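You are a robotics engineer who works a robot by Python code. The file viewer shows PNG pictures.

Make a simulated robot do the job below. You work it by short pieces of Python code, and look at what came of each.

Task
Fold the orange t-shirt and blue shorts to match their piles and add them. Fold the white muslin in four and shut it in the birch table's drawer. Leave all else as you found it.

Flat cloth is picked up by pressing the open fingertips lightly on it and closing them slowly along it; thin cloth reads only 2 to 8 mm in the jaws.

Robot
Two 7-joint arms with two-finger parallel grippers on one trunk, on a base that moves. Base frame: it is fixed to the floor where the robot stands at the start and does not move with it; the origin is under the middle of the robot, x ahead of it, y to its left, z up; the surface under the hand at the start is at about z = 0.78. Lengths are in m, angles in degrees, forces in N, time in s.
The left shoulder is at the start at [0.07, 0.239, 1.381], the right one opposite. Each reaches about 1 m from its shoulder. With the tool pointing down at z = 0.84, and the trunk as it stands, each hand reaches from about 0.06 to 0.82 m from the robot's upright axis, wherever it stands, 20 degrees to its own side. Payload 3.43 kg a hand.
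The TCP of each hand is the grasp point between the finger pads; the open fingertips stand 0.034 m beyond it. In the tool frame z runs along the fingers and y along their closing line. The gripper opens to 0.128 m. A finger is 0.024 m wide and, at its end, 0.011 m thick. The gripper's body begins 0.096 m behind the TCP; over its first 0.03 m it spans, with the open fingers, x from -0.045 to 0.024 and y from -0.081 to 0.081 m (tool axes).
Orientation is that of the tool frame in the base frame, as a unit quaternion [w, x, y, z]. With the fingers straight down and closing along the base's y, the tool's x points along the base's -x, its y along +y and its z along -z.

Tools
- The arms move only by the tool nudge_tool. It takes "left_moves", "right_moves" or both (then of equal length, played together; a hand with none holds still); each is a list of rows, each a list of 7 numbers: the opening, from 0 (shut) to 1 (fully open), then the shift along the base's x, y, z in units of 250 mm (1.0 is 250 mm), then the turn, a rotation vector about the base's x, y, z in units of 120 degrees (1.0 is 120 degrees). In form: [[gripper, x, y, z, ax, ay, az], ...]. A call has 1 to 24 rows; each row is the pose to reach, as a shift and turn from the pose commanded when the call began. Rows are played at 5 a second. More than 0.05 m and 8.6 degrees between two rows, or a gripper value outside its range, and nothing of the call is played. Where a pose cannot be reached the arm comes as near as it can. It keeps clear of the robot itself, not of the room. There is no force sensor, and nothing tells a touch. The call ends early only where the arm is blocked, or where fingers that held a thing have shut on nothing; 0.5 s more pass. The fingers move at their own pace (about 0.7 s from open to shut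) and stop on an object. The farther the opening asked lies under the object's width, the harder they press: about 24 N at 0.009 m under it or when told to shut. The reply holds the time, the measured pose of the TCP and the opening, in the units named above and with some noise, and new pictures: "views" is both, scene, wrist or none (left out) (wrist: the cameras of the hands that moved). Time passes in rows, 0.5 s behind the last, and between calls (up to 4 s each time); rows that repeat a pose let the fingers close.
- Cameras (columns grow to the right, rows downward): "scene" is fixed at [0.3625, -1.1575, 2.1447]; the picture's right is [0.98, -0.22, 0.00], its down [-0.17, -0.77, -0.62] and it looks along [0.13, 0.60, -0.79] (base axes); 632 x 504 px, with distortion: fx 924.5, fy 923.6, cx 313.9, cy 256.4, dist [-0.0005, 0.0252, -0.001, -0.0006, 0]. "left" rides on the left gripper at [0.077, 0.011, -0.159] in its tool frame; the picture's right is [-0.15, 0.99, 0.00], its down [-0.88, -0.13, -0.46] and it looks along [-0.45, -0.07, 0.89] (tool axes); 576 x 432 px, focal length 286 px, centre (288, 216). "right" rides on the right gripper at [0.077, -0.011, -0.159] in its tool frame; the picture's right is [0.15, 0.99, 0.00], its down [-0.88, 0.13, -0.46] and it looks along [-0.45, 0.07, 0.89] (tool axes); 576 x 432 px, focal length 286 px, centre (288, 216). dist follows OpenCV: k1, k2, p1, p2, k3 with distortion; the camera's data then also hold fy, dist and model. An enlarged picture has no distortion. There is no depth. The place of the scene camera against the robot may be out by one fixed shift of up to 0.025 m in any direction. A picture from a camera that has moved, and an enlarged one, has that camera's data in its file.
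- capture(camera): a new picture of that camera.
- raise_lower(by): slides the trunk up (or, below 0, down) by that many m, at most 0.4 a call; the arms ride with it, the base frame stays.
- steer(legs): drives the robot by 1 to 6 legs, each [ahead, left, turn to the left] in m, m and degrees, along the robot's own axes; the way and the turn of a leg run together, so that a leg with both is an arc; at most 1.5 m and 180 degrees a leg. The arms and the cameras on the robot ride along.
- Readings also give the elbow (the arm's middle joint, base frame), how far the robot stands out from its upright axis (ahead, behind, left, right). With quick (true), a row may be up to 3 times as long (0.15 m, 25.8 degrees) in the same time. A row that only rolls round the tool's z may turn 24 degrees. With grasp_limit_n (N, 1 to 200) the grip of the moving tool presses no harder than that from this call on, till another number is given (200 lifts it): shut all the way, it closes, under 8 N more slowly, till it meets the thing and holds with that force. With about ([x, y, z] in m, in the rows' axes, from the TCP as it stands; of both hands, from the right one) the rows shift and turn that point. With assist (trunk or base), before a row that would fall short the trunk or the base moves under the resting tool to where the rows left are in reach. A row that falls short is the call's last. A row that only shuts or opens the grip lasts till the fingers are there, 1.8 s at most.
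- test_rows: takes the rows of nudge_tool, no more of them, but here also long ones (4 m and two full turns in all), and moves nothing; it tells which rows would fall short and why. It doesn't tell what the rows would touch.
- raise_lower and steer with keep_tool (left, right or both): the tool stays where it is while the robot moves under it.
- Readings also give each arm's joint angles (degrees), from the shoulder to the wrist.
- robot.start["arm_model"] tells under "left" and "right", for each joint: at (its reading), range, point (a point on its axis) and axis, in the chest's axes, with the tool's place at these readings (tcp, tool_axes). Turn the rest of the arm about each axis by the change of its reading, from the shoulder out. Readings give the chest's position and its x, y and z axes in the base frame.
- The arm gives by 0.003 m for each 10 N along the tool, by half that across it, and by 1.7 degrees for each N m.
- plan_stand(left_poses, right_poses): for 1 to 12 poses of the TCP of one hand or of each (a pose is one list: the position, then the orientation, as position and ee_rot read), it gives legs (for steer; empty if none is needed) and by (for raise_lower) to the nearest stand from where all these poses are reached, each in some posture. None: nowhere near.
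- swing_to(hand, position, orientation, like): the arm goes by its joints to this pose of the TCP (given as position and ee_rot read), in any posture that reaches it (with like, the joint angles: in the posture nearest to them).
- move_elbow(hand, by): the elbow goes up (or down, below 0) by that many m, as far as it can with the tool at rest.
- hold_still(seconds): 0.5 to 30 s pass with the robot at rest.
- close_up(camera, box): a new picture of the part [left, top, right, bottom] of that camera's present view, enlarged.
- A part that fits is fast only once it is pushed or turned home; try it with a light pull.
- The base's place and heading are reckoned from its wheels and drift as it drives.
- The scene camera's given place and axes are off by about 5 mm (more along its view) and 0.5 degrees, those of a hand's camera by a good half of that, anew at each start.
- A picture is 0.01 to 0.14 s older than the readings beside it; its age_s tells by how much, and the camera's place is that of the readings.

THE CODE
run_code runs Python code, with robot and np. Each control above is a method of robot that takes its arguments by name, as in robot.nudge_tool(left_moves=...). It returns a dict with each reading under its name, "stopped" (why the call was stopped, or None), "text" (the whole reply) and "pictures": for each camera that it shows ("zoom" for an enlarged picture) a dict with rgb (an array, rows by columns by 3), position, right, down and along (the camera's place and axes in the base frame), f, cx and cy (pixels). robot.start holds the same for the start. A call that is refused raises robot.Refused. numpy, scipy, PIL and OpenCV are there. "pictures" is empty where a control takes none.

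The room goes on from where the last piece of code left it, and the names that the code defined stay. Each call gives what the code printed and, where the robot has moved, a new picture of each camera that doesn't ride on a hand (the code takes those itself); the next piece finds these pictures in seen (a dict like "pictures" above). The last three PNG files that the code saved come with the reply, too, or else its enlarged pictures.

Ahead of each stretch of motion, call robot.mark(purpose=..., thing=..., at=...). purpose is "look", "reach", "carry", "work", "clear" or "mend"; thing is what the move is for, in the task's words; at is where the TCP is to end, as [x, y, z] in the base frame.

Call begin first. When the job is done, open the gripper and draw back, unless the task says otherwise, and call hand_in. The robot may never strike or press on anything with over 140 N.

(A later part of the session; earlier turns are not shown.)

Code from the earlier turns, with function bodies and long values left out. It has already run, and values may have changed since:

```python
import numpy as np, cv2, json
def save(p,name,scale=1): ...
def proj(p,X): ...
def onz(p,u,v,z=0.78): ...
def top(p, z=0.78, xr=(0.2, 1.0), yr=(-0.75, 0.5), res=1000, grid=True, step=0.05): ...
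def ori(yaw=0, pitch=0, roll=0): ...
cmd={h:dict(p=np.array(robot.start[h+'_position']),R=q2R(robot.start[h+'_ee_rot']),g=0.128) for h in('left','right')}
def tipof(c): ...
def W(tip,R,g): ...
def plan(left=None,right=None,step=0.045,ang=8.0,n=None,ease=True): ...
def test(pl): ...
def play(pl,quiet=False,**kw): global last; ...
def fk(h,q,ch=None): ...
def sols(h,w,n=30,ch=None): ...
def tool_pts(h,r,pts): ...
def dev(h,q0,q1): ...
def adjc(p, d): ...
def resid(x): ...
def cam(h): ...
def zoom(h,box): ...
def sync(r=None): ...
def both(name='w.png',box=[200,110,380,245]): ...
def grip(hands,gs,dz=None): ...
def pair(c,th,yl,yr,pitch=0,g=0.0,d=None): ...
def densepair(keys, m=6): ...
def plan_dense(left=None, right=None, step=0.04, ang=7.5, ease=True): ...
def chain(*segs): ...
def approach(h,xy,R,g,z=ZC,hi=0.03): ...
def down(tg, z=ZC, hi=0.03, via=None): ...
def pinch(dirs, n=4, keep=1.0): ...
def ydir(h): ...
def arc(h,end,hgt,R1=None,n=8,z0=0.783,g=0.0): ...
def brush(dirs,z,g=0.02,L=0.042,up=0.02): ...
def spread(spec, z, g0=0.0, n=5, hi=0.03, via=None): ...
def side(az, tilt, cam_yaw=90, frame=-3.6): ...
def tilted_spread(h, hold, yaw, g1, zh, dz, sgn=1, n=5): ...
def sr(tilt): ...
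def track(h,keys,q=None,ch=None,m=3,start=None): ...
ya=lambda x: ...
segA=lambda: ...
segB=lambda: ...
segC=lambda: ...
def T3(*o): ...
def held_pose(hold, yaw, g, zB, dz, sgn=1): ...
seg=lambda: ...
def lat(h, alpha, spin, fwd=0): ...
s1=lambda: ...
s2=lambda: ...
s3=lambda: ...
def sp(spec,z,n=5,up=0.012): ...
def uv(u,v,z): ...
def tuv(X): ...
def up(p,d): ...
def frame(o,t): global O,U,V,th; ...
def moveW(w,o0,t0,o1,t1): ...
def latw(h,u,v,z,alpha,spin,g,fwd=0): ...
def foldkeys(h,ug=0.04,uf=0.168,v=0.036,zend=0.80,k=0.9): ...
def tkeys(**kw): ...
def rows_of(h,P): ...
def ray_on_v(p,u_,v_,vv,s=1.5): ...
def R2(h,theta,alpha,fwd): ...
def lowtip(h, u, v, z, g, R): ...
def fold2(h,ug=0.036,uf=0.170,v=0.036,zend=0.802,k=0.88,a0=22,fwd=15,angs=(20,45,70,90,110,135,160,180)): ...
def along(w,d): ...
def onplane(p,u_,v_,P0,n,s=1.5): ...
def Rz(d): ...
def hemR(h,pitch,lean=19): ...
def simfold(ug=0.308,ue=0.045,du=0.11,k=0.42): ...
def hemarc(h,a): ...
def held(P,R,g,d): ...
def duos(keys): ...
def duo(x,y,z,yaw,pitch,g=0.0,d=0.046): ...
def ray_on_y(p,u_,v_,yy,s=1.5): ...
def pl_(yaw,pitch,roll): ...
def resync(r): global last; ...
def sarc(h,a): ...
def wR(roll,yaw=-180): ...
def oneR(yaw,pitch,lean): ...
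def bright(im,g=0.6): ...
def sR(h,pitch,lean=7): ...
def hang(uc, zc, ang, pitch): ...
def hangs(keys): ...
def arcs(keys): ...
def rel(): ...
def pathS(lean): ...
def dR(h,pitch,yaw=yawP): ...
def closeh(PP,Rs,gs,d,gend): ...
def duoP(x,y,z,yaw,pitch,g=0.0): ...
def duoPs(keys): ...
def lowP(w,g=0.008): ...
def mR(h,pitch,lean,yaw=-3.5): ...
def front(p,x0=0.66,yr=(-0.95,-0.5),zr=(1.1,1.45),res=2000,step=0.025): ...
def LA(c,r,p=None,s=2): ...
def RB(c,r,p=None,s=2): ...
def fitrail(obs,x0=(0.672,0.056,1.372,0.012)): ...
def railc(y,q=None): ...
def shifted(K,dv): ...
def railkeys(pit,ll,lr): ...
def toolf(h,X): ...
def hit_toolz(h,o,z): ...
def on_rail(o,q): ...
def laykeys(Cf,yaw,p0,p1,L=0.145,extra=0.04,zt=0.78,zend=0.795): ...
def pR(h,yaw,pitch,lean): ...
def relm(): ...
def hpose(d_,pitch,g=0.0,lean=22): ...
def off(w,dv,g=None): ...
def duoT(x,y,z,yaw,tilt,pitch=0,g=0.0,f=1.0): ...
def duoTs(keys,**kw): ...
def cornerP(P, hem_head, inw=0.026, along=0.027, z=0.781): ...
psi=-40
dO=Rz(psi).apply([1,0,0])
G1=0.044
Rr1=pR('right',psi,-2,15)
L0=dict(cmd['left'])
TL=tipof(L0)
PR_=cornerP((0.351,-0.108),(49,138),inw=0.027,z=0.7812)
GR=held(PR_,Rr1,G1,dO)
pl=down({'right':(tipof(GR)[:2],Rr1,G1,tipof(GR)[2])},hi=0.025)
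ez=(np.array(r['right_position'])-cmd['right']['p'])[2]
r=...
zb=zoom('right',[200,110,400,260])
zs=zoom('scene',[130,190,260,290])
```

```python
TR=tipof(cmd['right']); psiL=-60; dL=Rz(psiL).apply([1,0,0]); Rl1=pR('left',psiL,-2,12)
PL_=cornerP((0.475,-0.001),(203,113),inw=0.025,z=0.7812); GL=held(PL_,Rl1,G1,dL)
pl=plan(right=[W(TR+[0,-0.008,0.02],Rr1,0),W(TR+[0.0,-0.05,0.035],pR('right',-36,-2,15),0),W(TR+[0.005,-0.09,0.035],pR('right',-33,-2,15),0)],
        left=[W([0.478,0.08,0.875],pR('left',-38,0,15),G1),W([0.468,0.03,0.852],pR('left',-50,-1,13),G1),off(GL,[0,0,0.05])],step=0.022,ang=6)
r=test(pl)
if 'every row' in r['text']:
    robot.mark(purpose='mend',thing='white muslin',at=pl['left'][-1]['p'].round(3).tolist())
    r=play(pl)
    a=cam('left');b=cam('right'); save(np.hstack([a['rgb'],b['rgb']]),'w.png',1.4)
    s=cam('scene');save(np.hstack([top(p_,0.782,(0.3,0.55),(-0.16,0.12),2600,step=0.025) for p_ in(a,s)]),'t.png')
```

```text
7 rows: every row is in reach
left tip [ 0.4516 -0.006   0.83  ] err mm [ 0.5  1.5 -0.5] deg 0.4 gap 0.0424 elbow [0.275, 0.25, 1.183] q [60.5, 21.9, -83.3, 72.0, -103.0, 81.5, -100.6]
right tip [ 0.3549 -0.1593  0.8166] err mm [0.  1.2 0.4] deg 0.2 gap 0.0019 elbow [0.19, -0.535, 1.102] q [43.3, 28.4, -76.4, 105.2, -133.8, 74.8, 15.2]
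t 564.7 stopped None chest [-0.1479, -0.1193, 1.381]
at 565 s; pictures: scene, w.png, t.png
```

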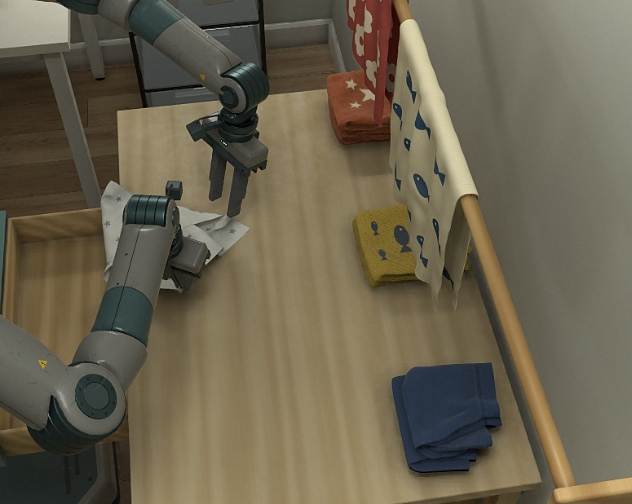

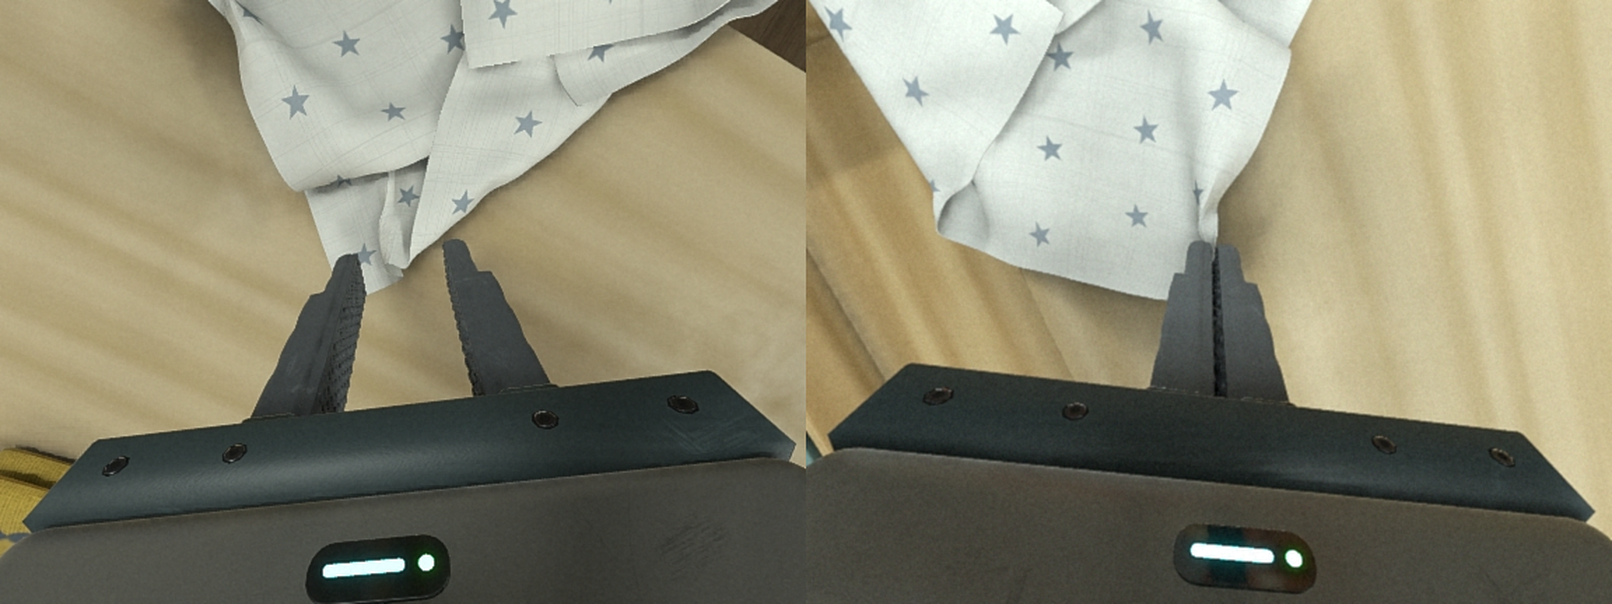

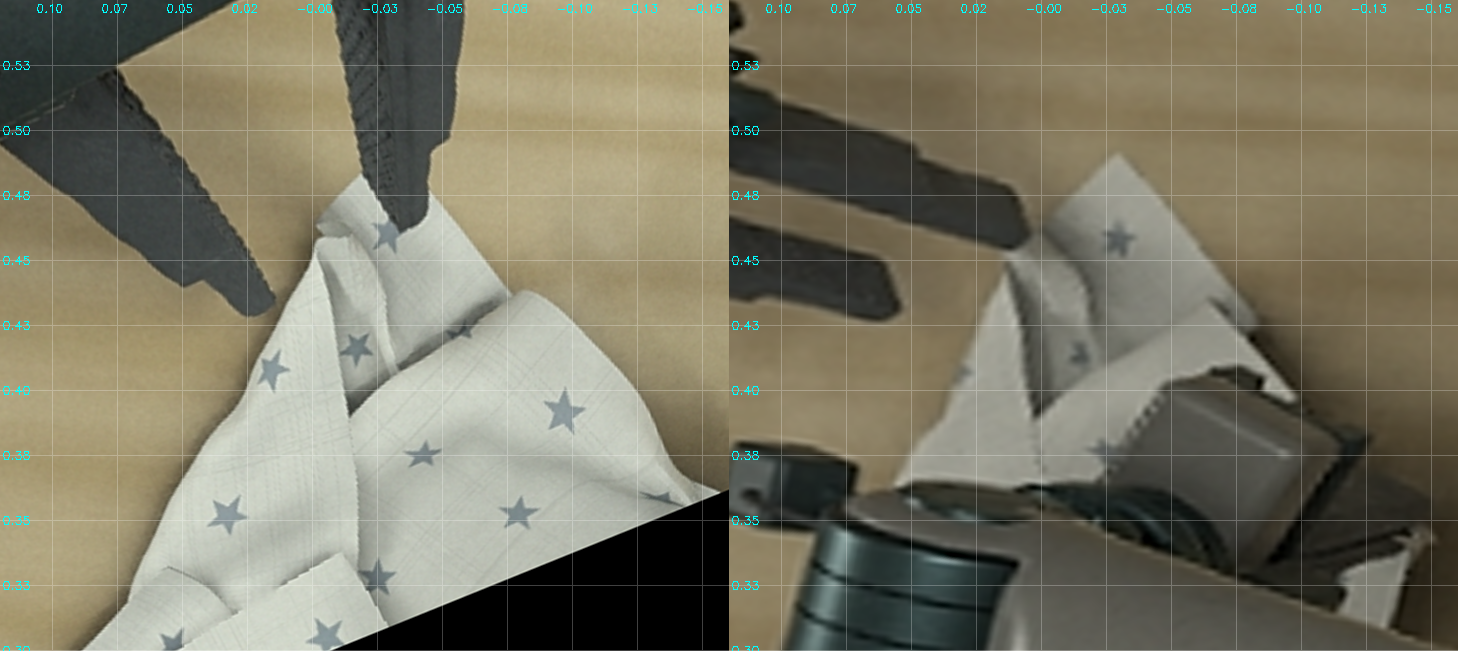

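```python
psiL=-50.5; dL=Rz(psiL).apply([1,0,0]); Rl1=pR('left',psiL,-2,12)
PL_=cornerP((0.493,-0.030),(219.5,129.5),inw=0.024,along=0.025,z=0.7808); GL=held(PL_,Rl1,G1,dL)
pl=down({'left':(tipof(GL)[:2],Rl1,G1,tipof(GL)[2])},hi=0.025)
r=test(pl)
robot.mark(purpose='mend',thing='white muslin',at=pl['left'][-1]['p'].round(3).tolist())
r=play(pl)
za0=zoom('left',[200,110,400,260])
ez=(np.array(r['left_position'])-cmd['left']['p'])[2]
if 0.0012<ez<0.0045:
    r=play(closeh({'left':PL_},{'left':Rl1},(0.034,0.026,0.018,0.010,0.004,0.0),dL,0.003))
za=zoom('left',[200,110,400,260]); save(np.hstack([za0['rgb'],za['rgb']]),'w.png',1.3)
zs=zoom('scene',[160,180,290,280]); save(bright(zs['rgb'],0.8),'z.png',1.5)
```

```text
5 rows: every row is in reach
left tip [ 0.4728 -0.0426  0.7835] err mm [0.4 1.9 3.4] deg 0.4 gap 0.0421 elbow [0.277, 0.196, 1.161] q [58.0, 14.5, -82.7, 58.4, -104.0, 76.1, -97.4]
right tip [ 0.3542 -0.1596  0.8171] err mm [-0.7  0.9  0.9] deg 0.2 gap 0.0019 elbow [0.191, -0.534, 1.102] q [43.4, 28.3, -76.4, 105.0, -133.8, 74.8, 15.1]
t 566.2 stopped None chest [-0.15, -0.1194, 1.3812]
left tip [ 0.4616 -0.0295  0.784 ] err mm [ 2.1 -0.9  3.2] deg 0.3 gap 0.0016 elbow [0.271, 0.218, 1.16] q [57.4, 17.6, -83.1, 63.5, -104.6, 76.0, -95.3]
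right tip [ 0.3549 -0.1598  0.8166] err mm [0.  0.7 0.4] deg 0.2 gap 0.0019 elbow [0.191, -0.534, 1.102] q [43.4, 28.3, -76.4, 105.0, -133.8, 74.8, 15.1]
t 568.2 stopped None chest [-0.1487, -0.1198, 1.381]
at 568 s; pictures: scene, w.png, z.png
```

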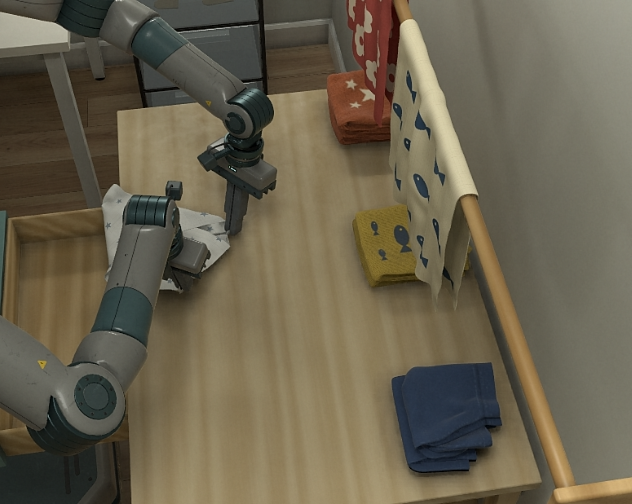

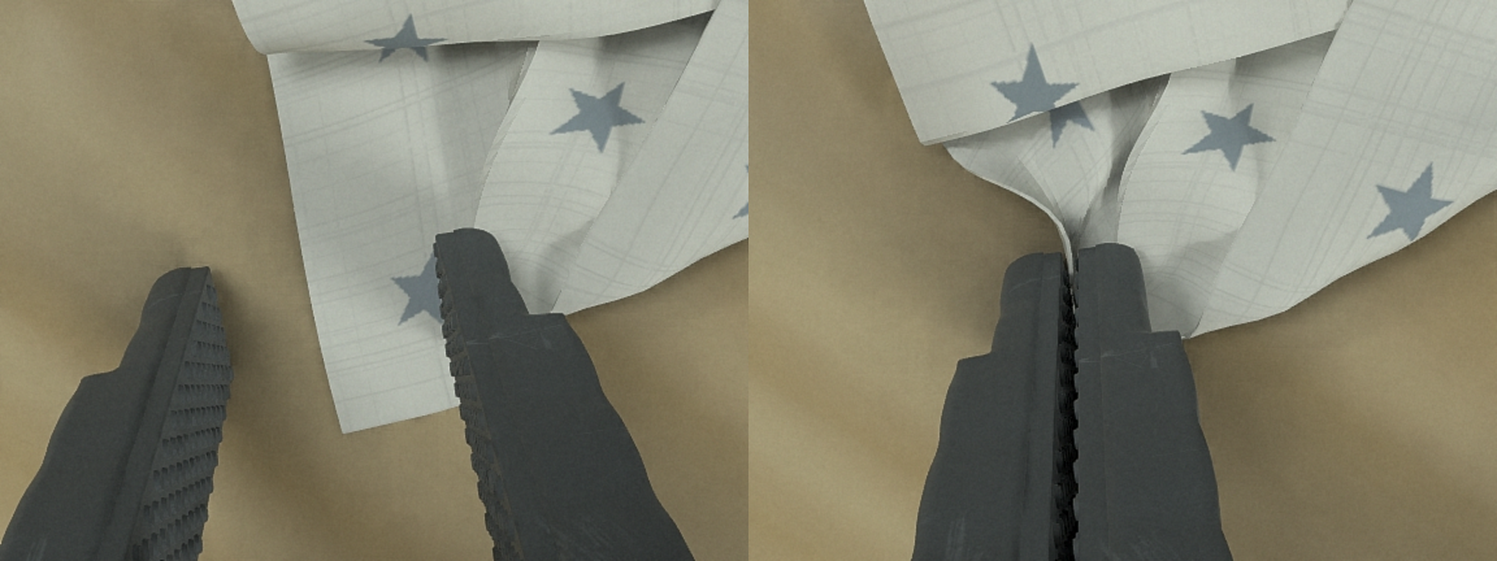

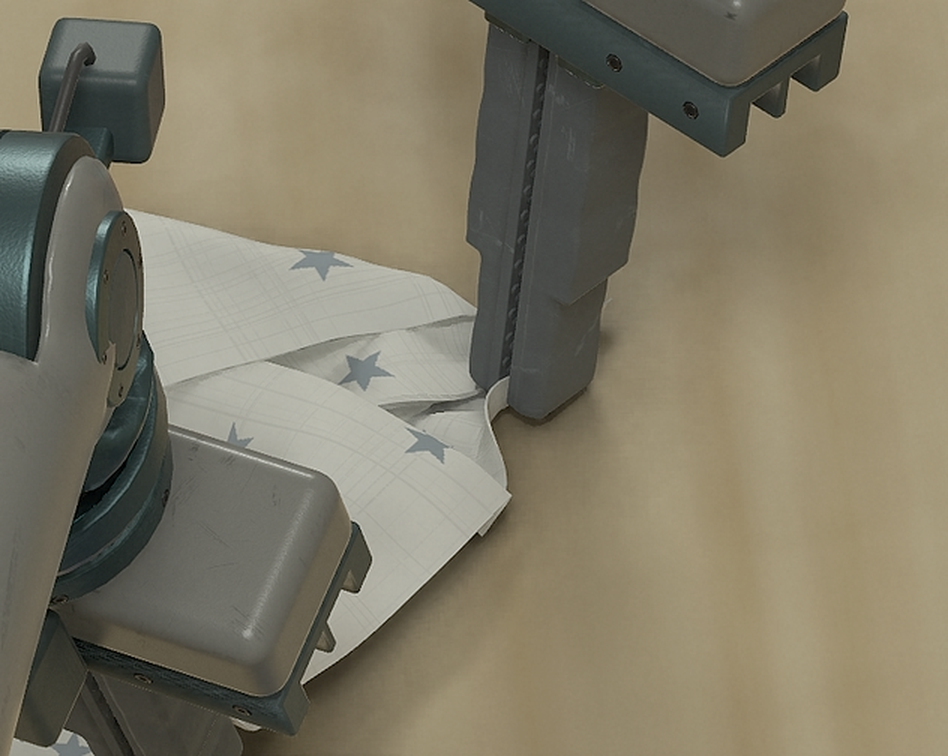

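```python
PSI=-33; Cp=np.array([0.43,-0.235]); dP=Rz(PSI).apply([1,0,0]); eP=Rz(PSI).apply([0,1,0]); HS=0.119
LEAN={'left':12,'right':15}
def pairP(s_,z,pl_=0,pr_=0,g=0.0,hs=None,e=0.0,psi=None):
    psi=PSI if psi is None else psi; hs=hs or HS
    c=np.r_[Cp,0]+dP*s_+eP*e+[0,0,z]; e_=Rz(psi).apply([0,1,0])
    return {'left':W(c+e_*hs,pR('left',psi,pl_,LEAN['left']),g),'right':W(c-e_*hs,pR('right',psi,pr_,LEAN['right']),g)}
def pairPs(keys):
    L_=[pairP(*k) for k in keys]; return {h:[k[h] for k in L_] for h in('left','right')}
tl,tr=tipof(cmd['left']),tipof(cmd['right'])
K0={'left':[W(tl+[0.004,0.0,0.045],pR('left',-46,0,12),0),W([0.495,-0.035,0.93],pR('left',-38,4,12),0)],
    'right':[W(tr+[0.0,-0.02,0.025],pR('right',-33,-1,15),0),W([0.37,-0.228,0.93],pR('right',-33,0,15),0)]}
K1=pairPs([(0.04,1.05,10,0),(0.10,1.135,15,0)])
K2=pairPs([(0.085,1.09,15,0),(-0.02,0.99,10,0),(-0.14,0.885,6,0),(-0.086,0.925,0,0),(0.0,0.89,-8,-8),(0.06,0.795,-15,-15)])
K={h:K0[h]+K1[h]+K2[h] for h in K0}
tkeys(**K)
for h in K: track(h,K[h])
```

```text
left hand would fall short: row 10 (row 10: the arm is stretched; short by 0.064 m and 4.0 degrees; the last pose is in reach with the trunk moved by -0.3 m; with assist the robot looks for a place from which the rows are in reach)
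l [ 0.46 -0.03  0.83] [  59.   21.  -81.   71. -104.   77.  -88.] 0.0 elb [0.27 0.24 1.17] wr [0.5  0.01 1.09] d 0.66
l [ 0.5  -0.04  0.93] [  65.   24.  -77.   79. -102.   81.  -77.] 0.0 elb [0.29 0.27 1.22] wr [0.52 0.02 1.19] d 0.63
l [ 0.53 -0.16  1.05] [  74.   13.  -74.   77. -102.   84.  -64.] 0.0 elb [0.33 0.19 1.27] wr [ 0.52 -0.08  1.31] d 0.64
l [ 0.58 -0.19  1.14] [  81.    8.  -71.   68. -100.   85.  -68.] 0.0 elb [0.34 0.15 1.32] wr [ 0.55 -0.11  1.39] d 0.67
l [ 0.57 -0.18  1.09] [  77.   10.  -72.   72. -103.   82.  -67.] 0.0 elb [0.34 0.17 1.29] wr [ 0.54 -0.1   1.35] d 0.66
l [ 0.48 -0.12  0.99] [  68.   20.  -76.   89. -106.   80.  -59.] 0.0 elb [0.3  0.24 1.23] wr [ 0.47 -0.05  1.25] d 0.59
l [ 0.38 -0.06  0.88] [  57.   30.  -81.  102. -113.   76.  -54.] 0.0 elb [0.24 0.31 1.18] wr [0.38 0.   1.15] d 0.54
l [ 0.42 -0.09  0.92] [  63.   22.  -79.   90. -104.   84.  -58.] 0.0 elb [0.29 0.25 1.2 ] wr [ 0.45 -0.04  1.19] d 0.59
l [ 0.49 -0.14  0.89] [  66.    4.  -80.   52. -100.   86.  -76.] 0.0 elb [0.31 0.12 1.21] wr [ 0.56 -0.11  1.15] d 0.72
l [ 0.55 -0.17  0.8 ] [  64.  -15.  -80.   10. -101.   78.  -97.] 5.45 elb [ 0.28 -0.02  1.21] wr [ 0.57 -0.14  1.07] d 0.77
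r [ 0.35 -0.18  0.84] [  45.   31.  -75.  109. -132.   76.   15.] 0.0 elb [ 0.19 -0.55  1.12] wr [ 0.32 -0.24  1.1 ] d 0.50
r [ 0.37 -0.23  0.93] [  51.   38.  -71.  117. -124.   82.   15.] 0.0 elb [ 0.2  -0.6   1.17] wr [ 0.33 -0.29  1.19] d 0.46
r [ 0.4  -0.36  1.05] [  60.   54.  -62.  119. -105.   86.    2.] 0.0 elb [ 0.16 -0.68  1.26] wr [ 0.36 -0.42  1.31] d 0.45
r [ 0.45 -0.39  1.14] [ 69.  53. -58. 109. -96.  93.  -5.] 0.0 elb [ 0.19 -0.68  1.3 ] wr [ 0.41 -0.45  1.4 ] d 0.50
r [ 0.44 -0.38  1.09] [  65.   53.  -60.  112. -100.   89.   -4.] 0.0 elb [ 0.18 -0.68  1.28] wr [ 0.4  -0.44  1.35] d 0.49
r [ 0.35 -0.32  0.99] [  52.   52.  -65.  126. -114.   83.   10.] 0.0 elb [ 0.15 -0.68  1.22] wr [ 0.31 -0.38  1.25] d 0.42
r [ 0.25 -0.26  0.88] [  38.   46.  -74.  132. -137.   82.   22.] 0.0 elb [ 0.12 -0.64  1.14] wr [ 0.21 -0.32  1.15] d 0.38
r [ 0.29 -0.29  0.92] [  44.   49.  -70.  130. -127.   81.   17.] 0.0 elb [ 0.13 -0.66  1.17] wr [ 0.26 -0.35  1.19] d 0.39
r [ 0.37 -0.33  0.89] [  46.   50.  -67.  109. -111.   72.   -4.] 0.0 elb [ 0.14 -0.67  1.18] wr [ 0.36 -0.41  1.15] d 0.50
r [ 0.42 -0.37  0.8 ] [  43.   43.  -66.   81. -100.   68.  -26.] 0.0 elb [ 0.16 -0.63  1.15] wr [ 0.43 -0.46  1.05] d 0.63
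at 568 s; pictures: scene
```

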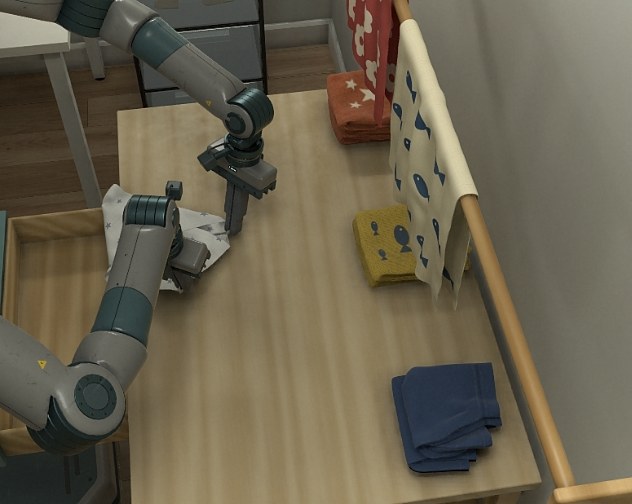

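```python
Cp=np.array([0.412,-0.175])
K1=pairPs([(0.045,1.05,10,0),(0.10,1.135,15,0)])
K0={'left':[W(tl+[0.004,0.0,0.045],pR('left',-46,0,12),0),W([0.487,-0.04,0.93],pR('left',-38,4,12),0)],
    'right':[W(tr+[0.0,-0.02,0.025],pR('right',-33,-1,15),0),W([0.365,-0.232,0.93],pR('right',-33,0,15),0)]}
K2=pairPs([(0.085,1.09,15,0),(-0.02,0.99,10,0),(-0.14,0.885,6,0),(-0.086,0.925,3,0),(0.0,0.89,0,-4),(0.06,0.795,-2,-8)])
r=tkeys(**{h:K0[h]+K1[h]+K2[h] for h in K0})
pl=plan(**{h:K0[h]+K1[h] for h in K0},step=0.035)
print('max span',max(np.linalg.norm(tipof(l_)-tipof(r_)) for l_,r_ in zip(pl['left'],pl['right'])))
if 'every row' in r['text']:
    robot.mark(purpose='mend',thing='white muslin',at=pl['left'][-1]['p'].round(3).tolist())
    r=play(pl)
    a=cam('left');b=cam('right'); save(np.hstack([a['rgb'],b['rgb']]),'w.png',1.4)
    zs=zoom('scene',[150,80,390,380]); save(bright(zs['rgb'],0.8),'z.png',1.7)
```

```text
every row is in reach
max span 0.23927735866365069
left tip [ 0.5588 -0.1322  1.1355] err mm [-1.5 -2.3  0.5] deg 0.8 gap 0.0016 elbow [0.33, 0.219, 1.318] q [79.8, 17.4, -70.2, 79.1, -97.9, 85.4, -65.6]
right tip [ 0.4317 -0.3276  1.1361] err mm [0.6 1.4 1.1] deg 0.7 gap 0.0019 elbow [0.213, -0.655, 1.2879] q [69.6, 47.3, -58.9, 115.1, -97.8, 94.5, 5.0]
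t 571.4 stopped None chest [-0.1472, -0.1203, 1.3806]
at 573 s; pictures: scene, w.png, z.png
```

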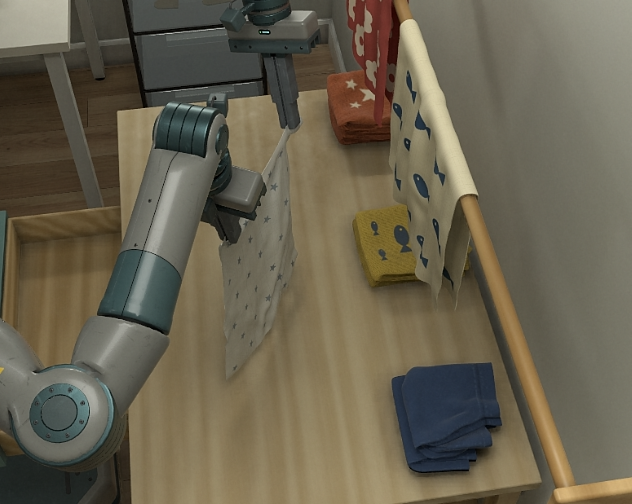

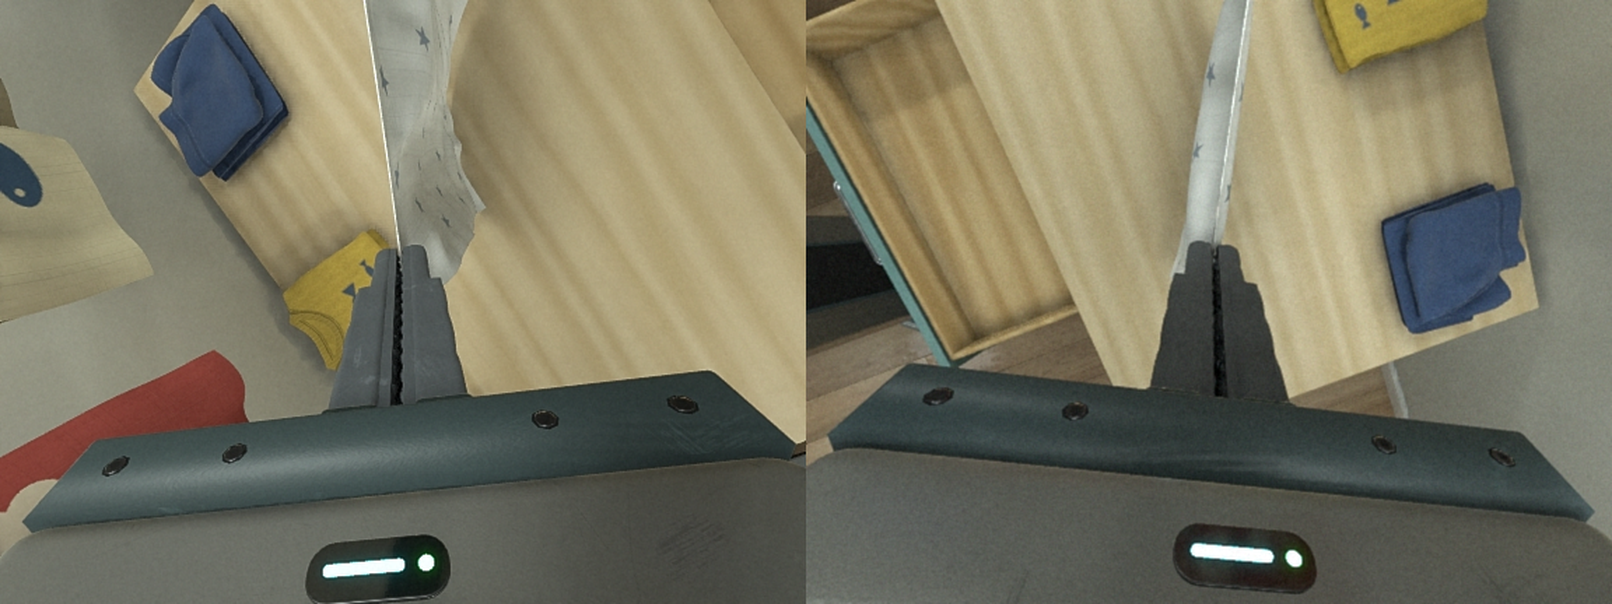

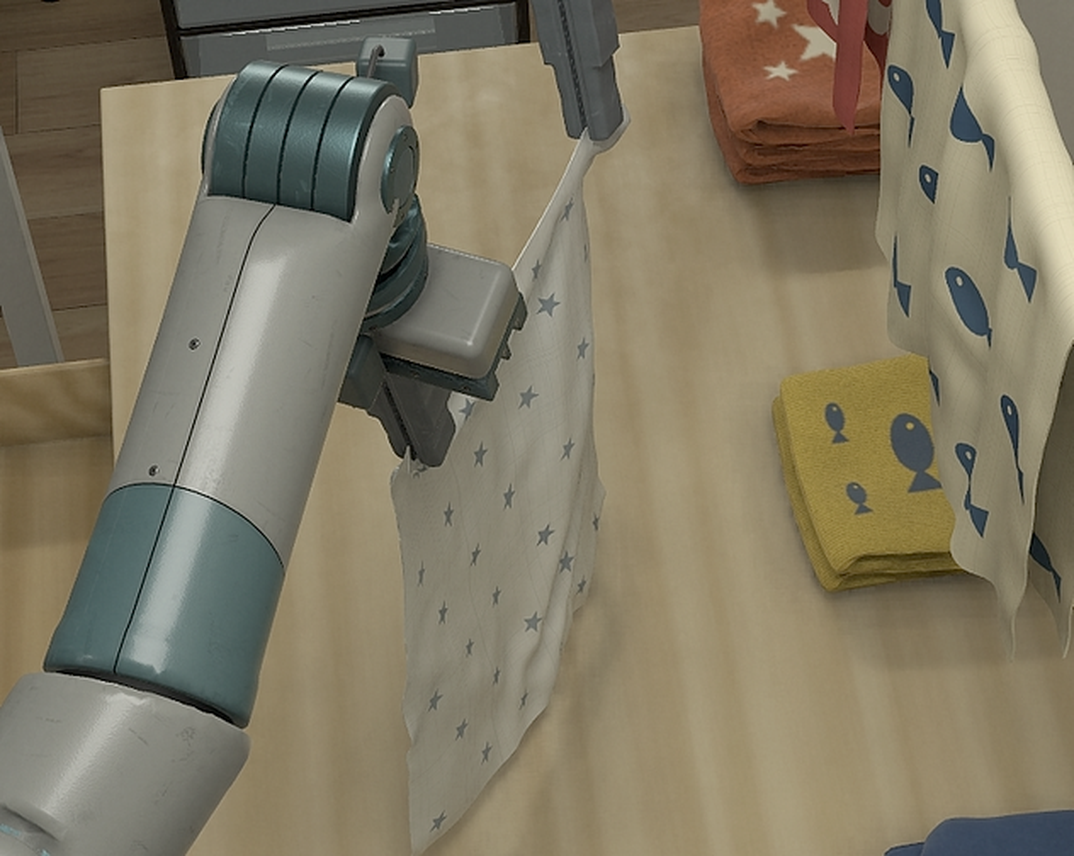

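```python
import inspect
s=cam('scene'); l=cam('left'); r_=cam('right')
save(s,'s.png',1.6)
save(np.hstack([l['rgb'],r_['rgb']]),'lr.png',1.3)
print(proj(s,np.array([tipof(cmd['left']),tipof(cmd['right'])])))
z=zoom('scene',[180,120,460,400]); save(z,'z.png')
```

```text
[[292.60584411 123.36819165]
 [230.35768062 235.2035032 ]]
at 574 s; pictures: s.png, lr.png, z.png
```

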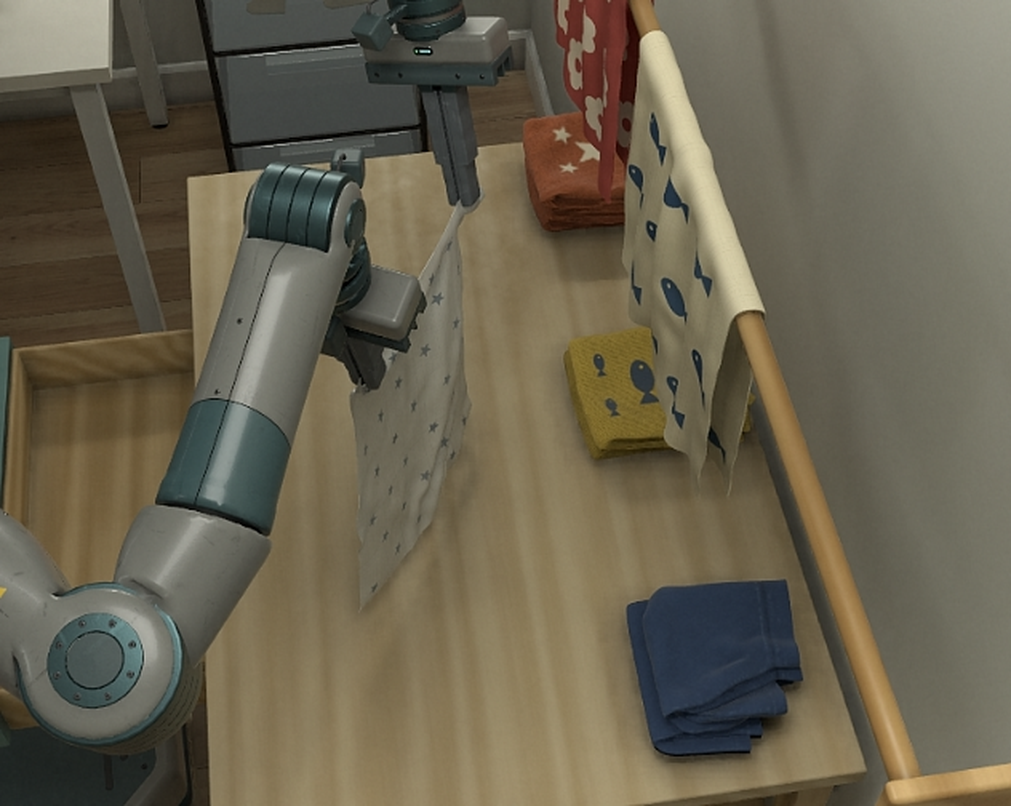

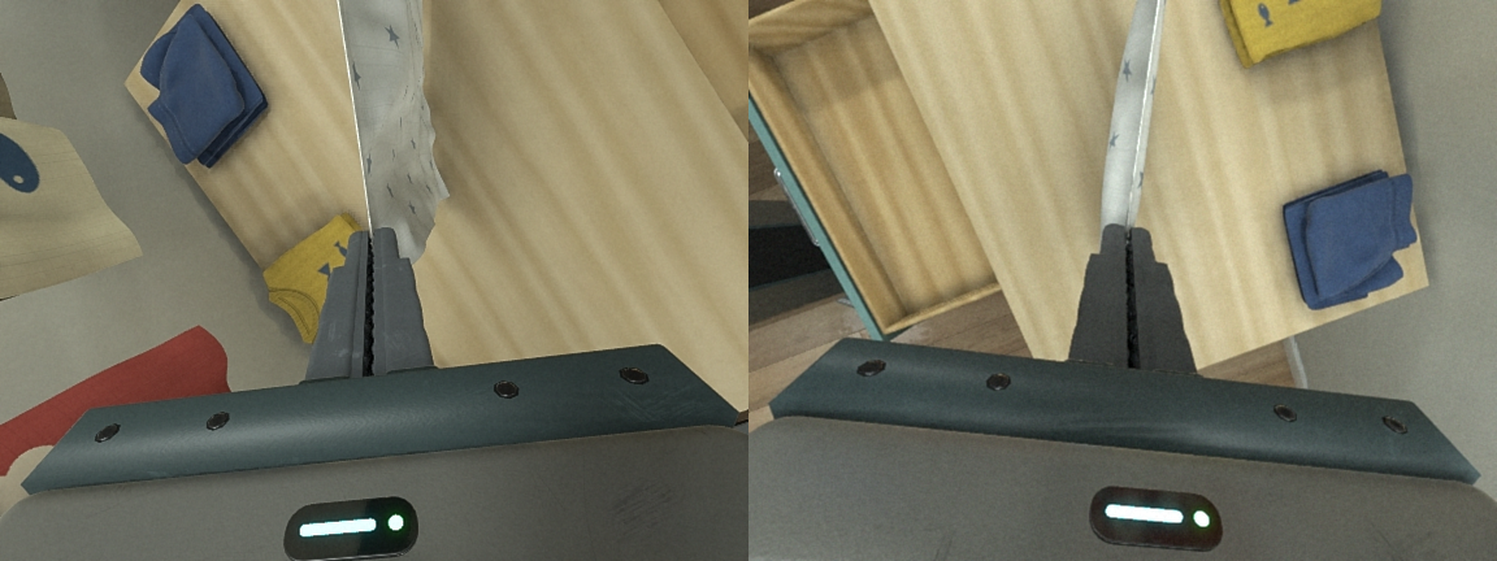

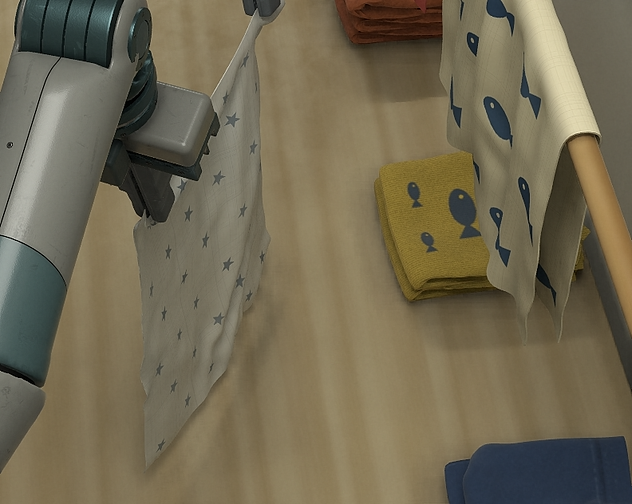

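```python
HS=0.115
robot.mark(purpose='work',thing='white muslin',at=list(pairP(0.105,1.12,15,0)['left']['p']))
pl=plan(**pairPs([(0.105,1.12,15,0)]),n=2)
test(pl)
r=play(pl)
s=cam('scene'); l=cam('left'); r_=cam('right')
z=zoom('scene',[190,110,370,400]); save(z,'z.png',1.4)
zl=zoom('left',[200,0,440,220]); save(zl,'zl.png',1.4)
save(np.hstack([l['rgb'],r_['rgb']]),'lr.png',1.3)
for h,sg in(('left',1),('right',-1)):
    c=tipof(cmd[h])+eP*sg*0.03+[0,0,-0.32]
    print(h,c,proj(z,c[None])*1.4,proj(zl,c[None])*1.4)
```

```text
2 rows: every row is in reach
left tip [ 0.5624 -0.1357  1.1199] err mm [-0.   0.1 -0.1] deg 0.4 gap 0.0016 elbow [0.33, 0.214, 1.311] q [78.9, 16.8, -70.9, 78.2, -99.1, 84.3, -66.1]
right tip [ 0.4382 -0.3283  1.1212] err mm [0.8 0.3 1.2] deg 0.4 gap 0.0019 elbow [0.213, -0.652, 1.282] q [68.5, 46.9, -59.7, 113.7, -99.3, 93.7, 3.9]
t 574.7 stopped None chest [-0.1473, -0.1203, 1.3806]
left [ 0.57903307 -0.11057987  0.8       ] [[499.20647732 332.97548141]] [[460.08573995 474.14528675]]
right [ 0.42108775 -0.35379433  0.8       ] [[347.39263517 643.5623431 ]] [[409.49998083 -46.37367078]]
at 575 s; pictures: scene, z.png, zl.png, lr.png
```

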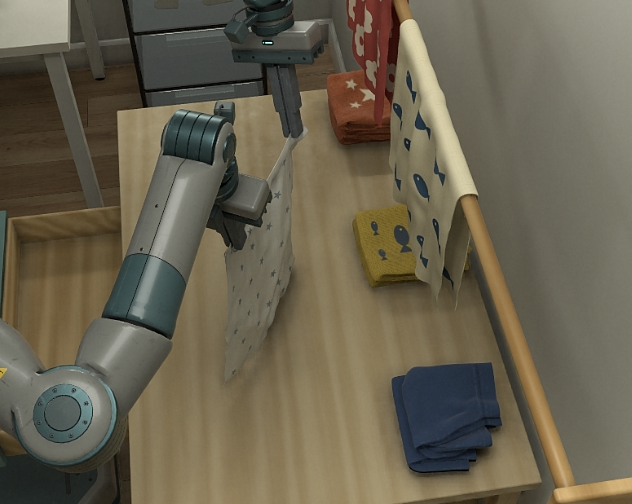

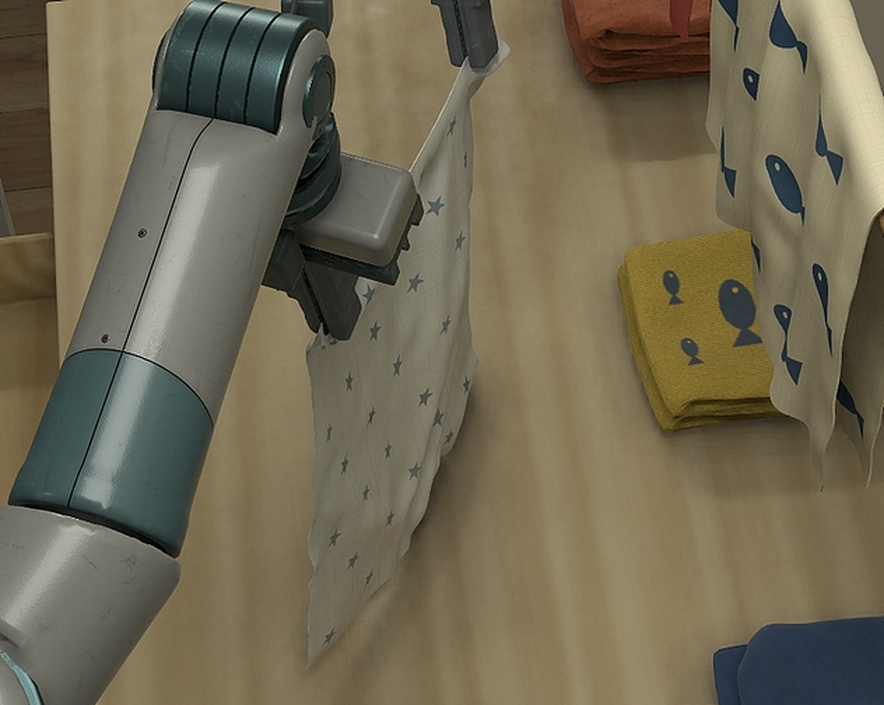

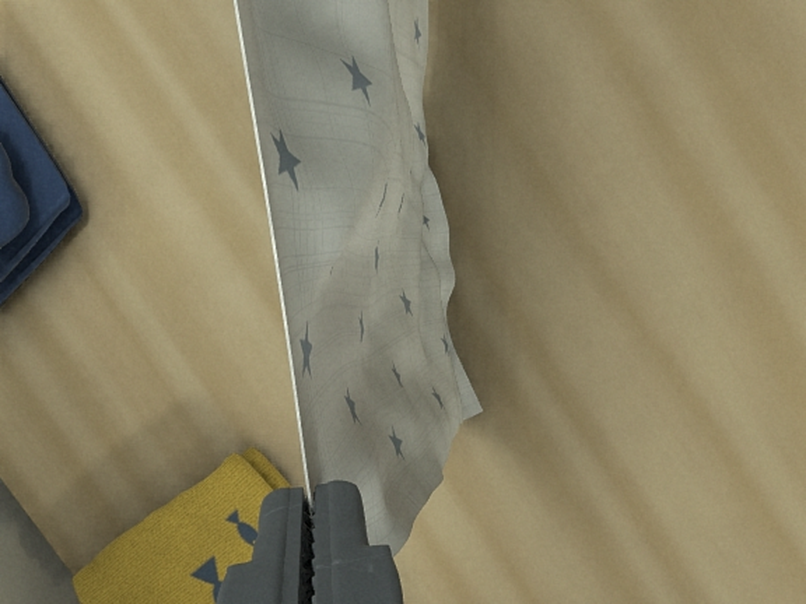

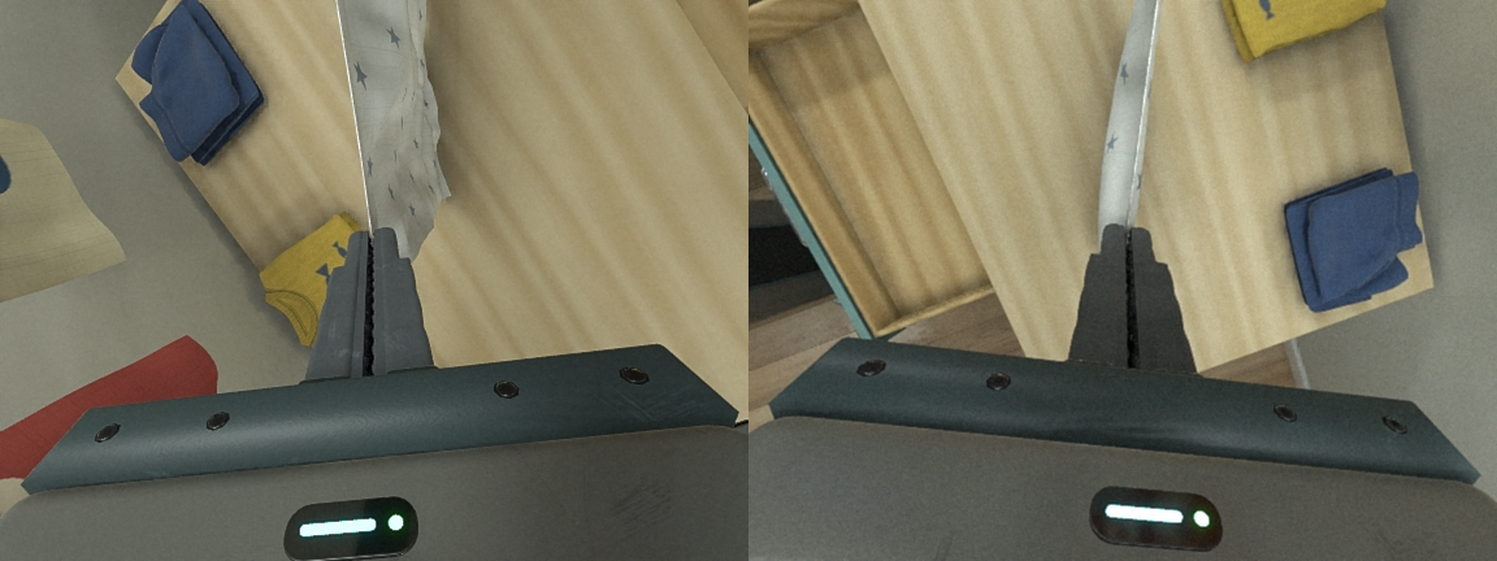

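```python
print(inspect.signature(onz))
def se(P): 
    P=np.array(P); d=P[:2]-Cp; return (round(d@dP[:2],4),round(d@eP[:2],4),round(P[2],4))
for zz in (0.785,0.80,0.815):
    print('L',se(onz(zl,483/1.4,411/1.4,zz)),'R',se(onz(z,308/1.4,668/1.4,zz)))
zr=zoom('right',[200,0,440,220]); save(zr,'zr.png',1.4)
z2=zoom('scene',[240,200,330,330]); save(z2,'z2.png',1.6)
for zz in (0.785,0.80,0.815):
    P=onz(zl,483/1.4,411/1.4,zz); print(proj(z2,np.array(P)[None])*1.6)
```

```text
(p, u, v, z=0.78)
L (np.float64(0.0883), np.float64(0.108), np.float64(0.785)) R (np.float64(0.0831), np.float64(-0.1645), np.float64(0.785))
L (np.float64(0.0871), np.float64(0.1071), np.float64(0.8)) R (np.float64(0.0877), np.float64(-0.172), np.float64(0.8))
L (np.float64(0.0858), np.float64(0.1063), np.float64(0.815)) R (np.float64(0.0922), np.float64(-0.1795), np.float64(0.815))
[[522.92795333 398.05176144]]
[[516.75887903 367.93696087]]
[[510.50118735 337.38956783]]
at 575 s; pictures: zr.png, z2.png
```

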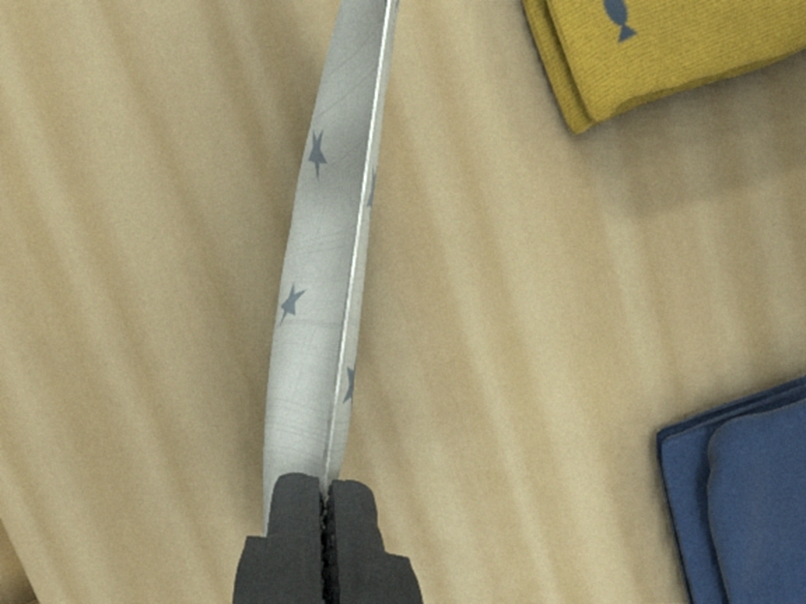

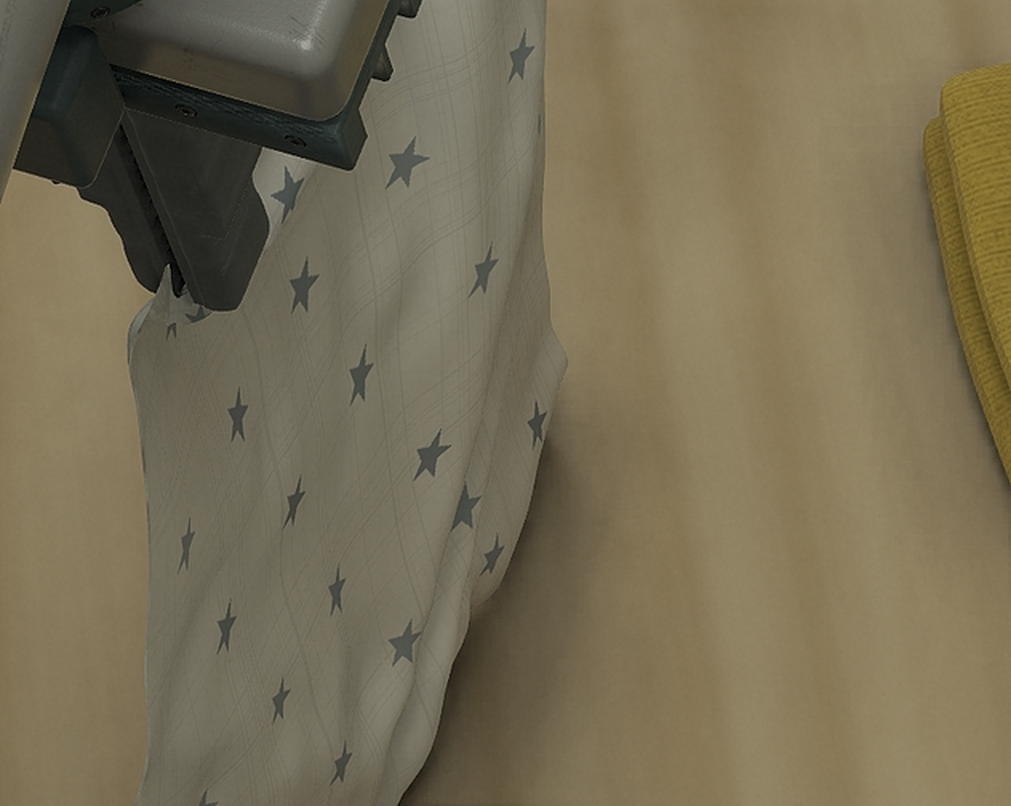

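```python
keys=[(0.098,1.094,15,0,0.0,None,0.015),(0.04,1.072,13,0,0.0,None,0.018),(-0.035,0.995,10,0,0.0,None,0.015),(-0.135,0.89,6,0,0.0,None,0.012)]
pl=plan(**pairPs(keys),step=0.028)
t=test(pl)
if 'every row' in t['text']:
    robot.mark(purpose='work',thing='white muslin',at=list(pl['left'][-1]['p']))
    r=play(pl)
    s=cam('scene'); l=cam('left'); r_=cam('right')
    z=zoom('scene',[110,170,370,400]); save(z,'z.png',1.6)
    save(top(z,0.782,(0.2,0.65),(-0.45,0.1),1800),'t.png')
    save(np.hstack([l['rgb'],r_['rgb']]),'lr.png',1.3)
```

```text
14 rows: every row is in reach
left tip [0.3678 0.0067 0.8894] err mm [-0.2  1.8 -0.7] deg 0.3 gap 0.0016 elbow [0.212, 0.366, 1.19] q [56.1, 39.3, -79.7, 107.5, -111.3, 74.7, -58.2]
right tip [ 0.2437 -0.186   0.8903] err mm [1.1 1.8 0.4] deg 0.4 gap 0.0019 elbow [0.17, -0.579, 1.114] q [42.7, 35.1, -79.5, 131.5, -138.8, 87.5, 30.8]
t 578.7 stopped None chest [-0.1486, -0.1188, 1.3805]
at 579 s; pictures: scene, z.png, t.png, lr.png
```

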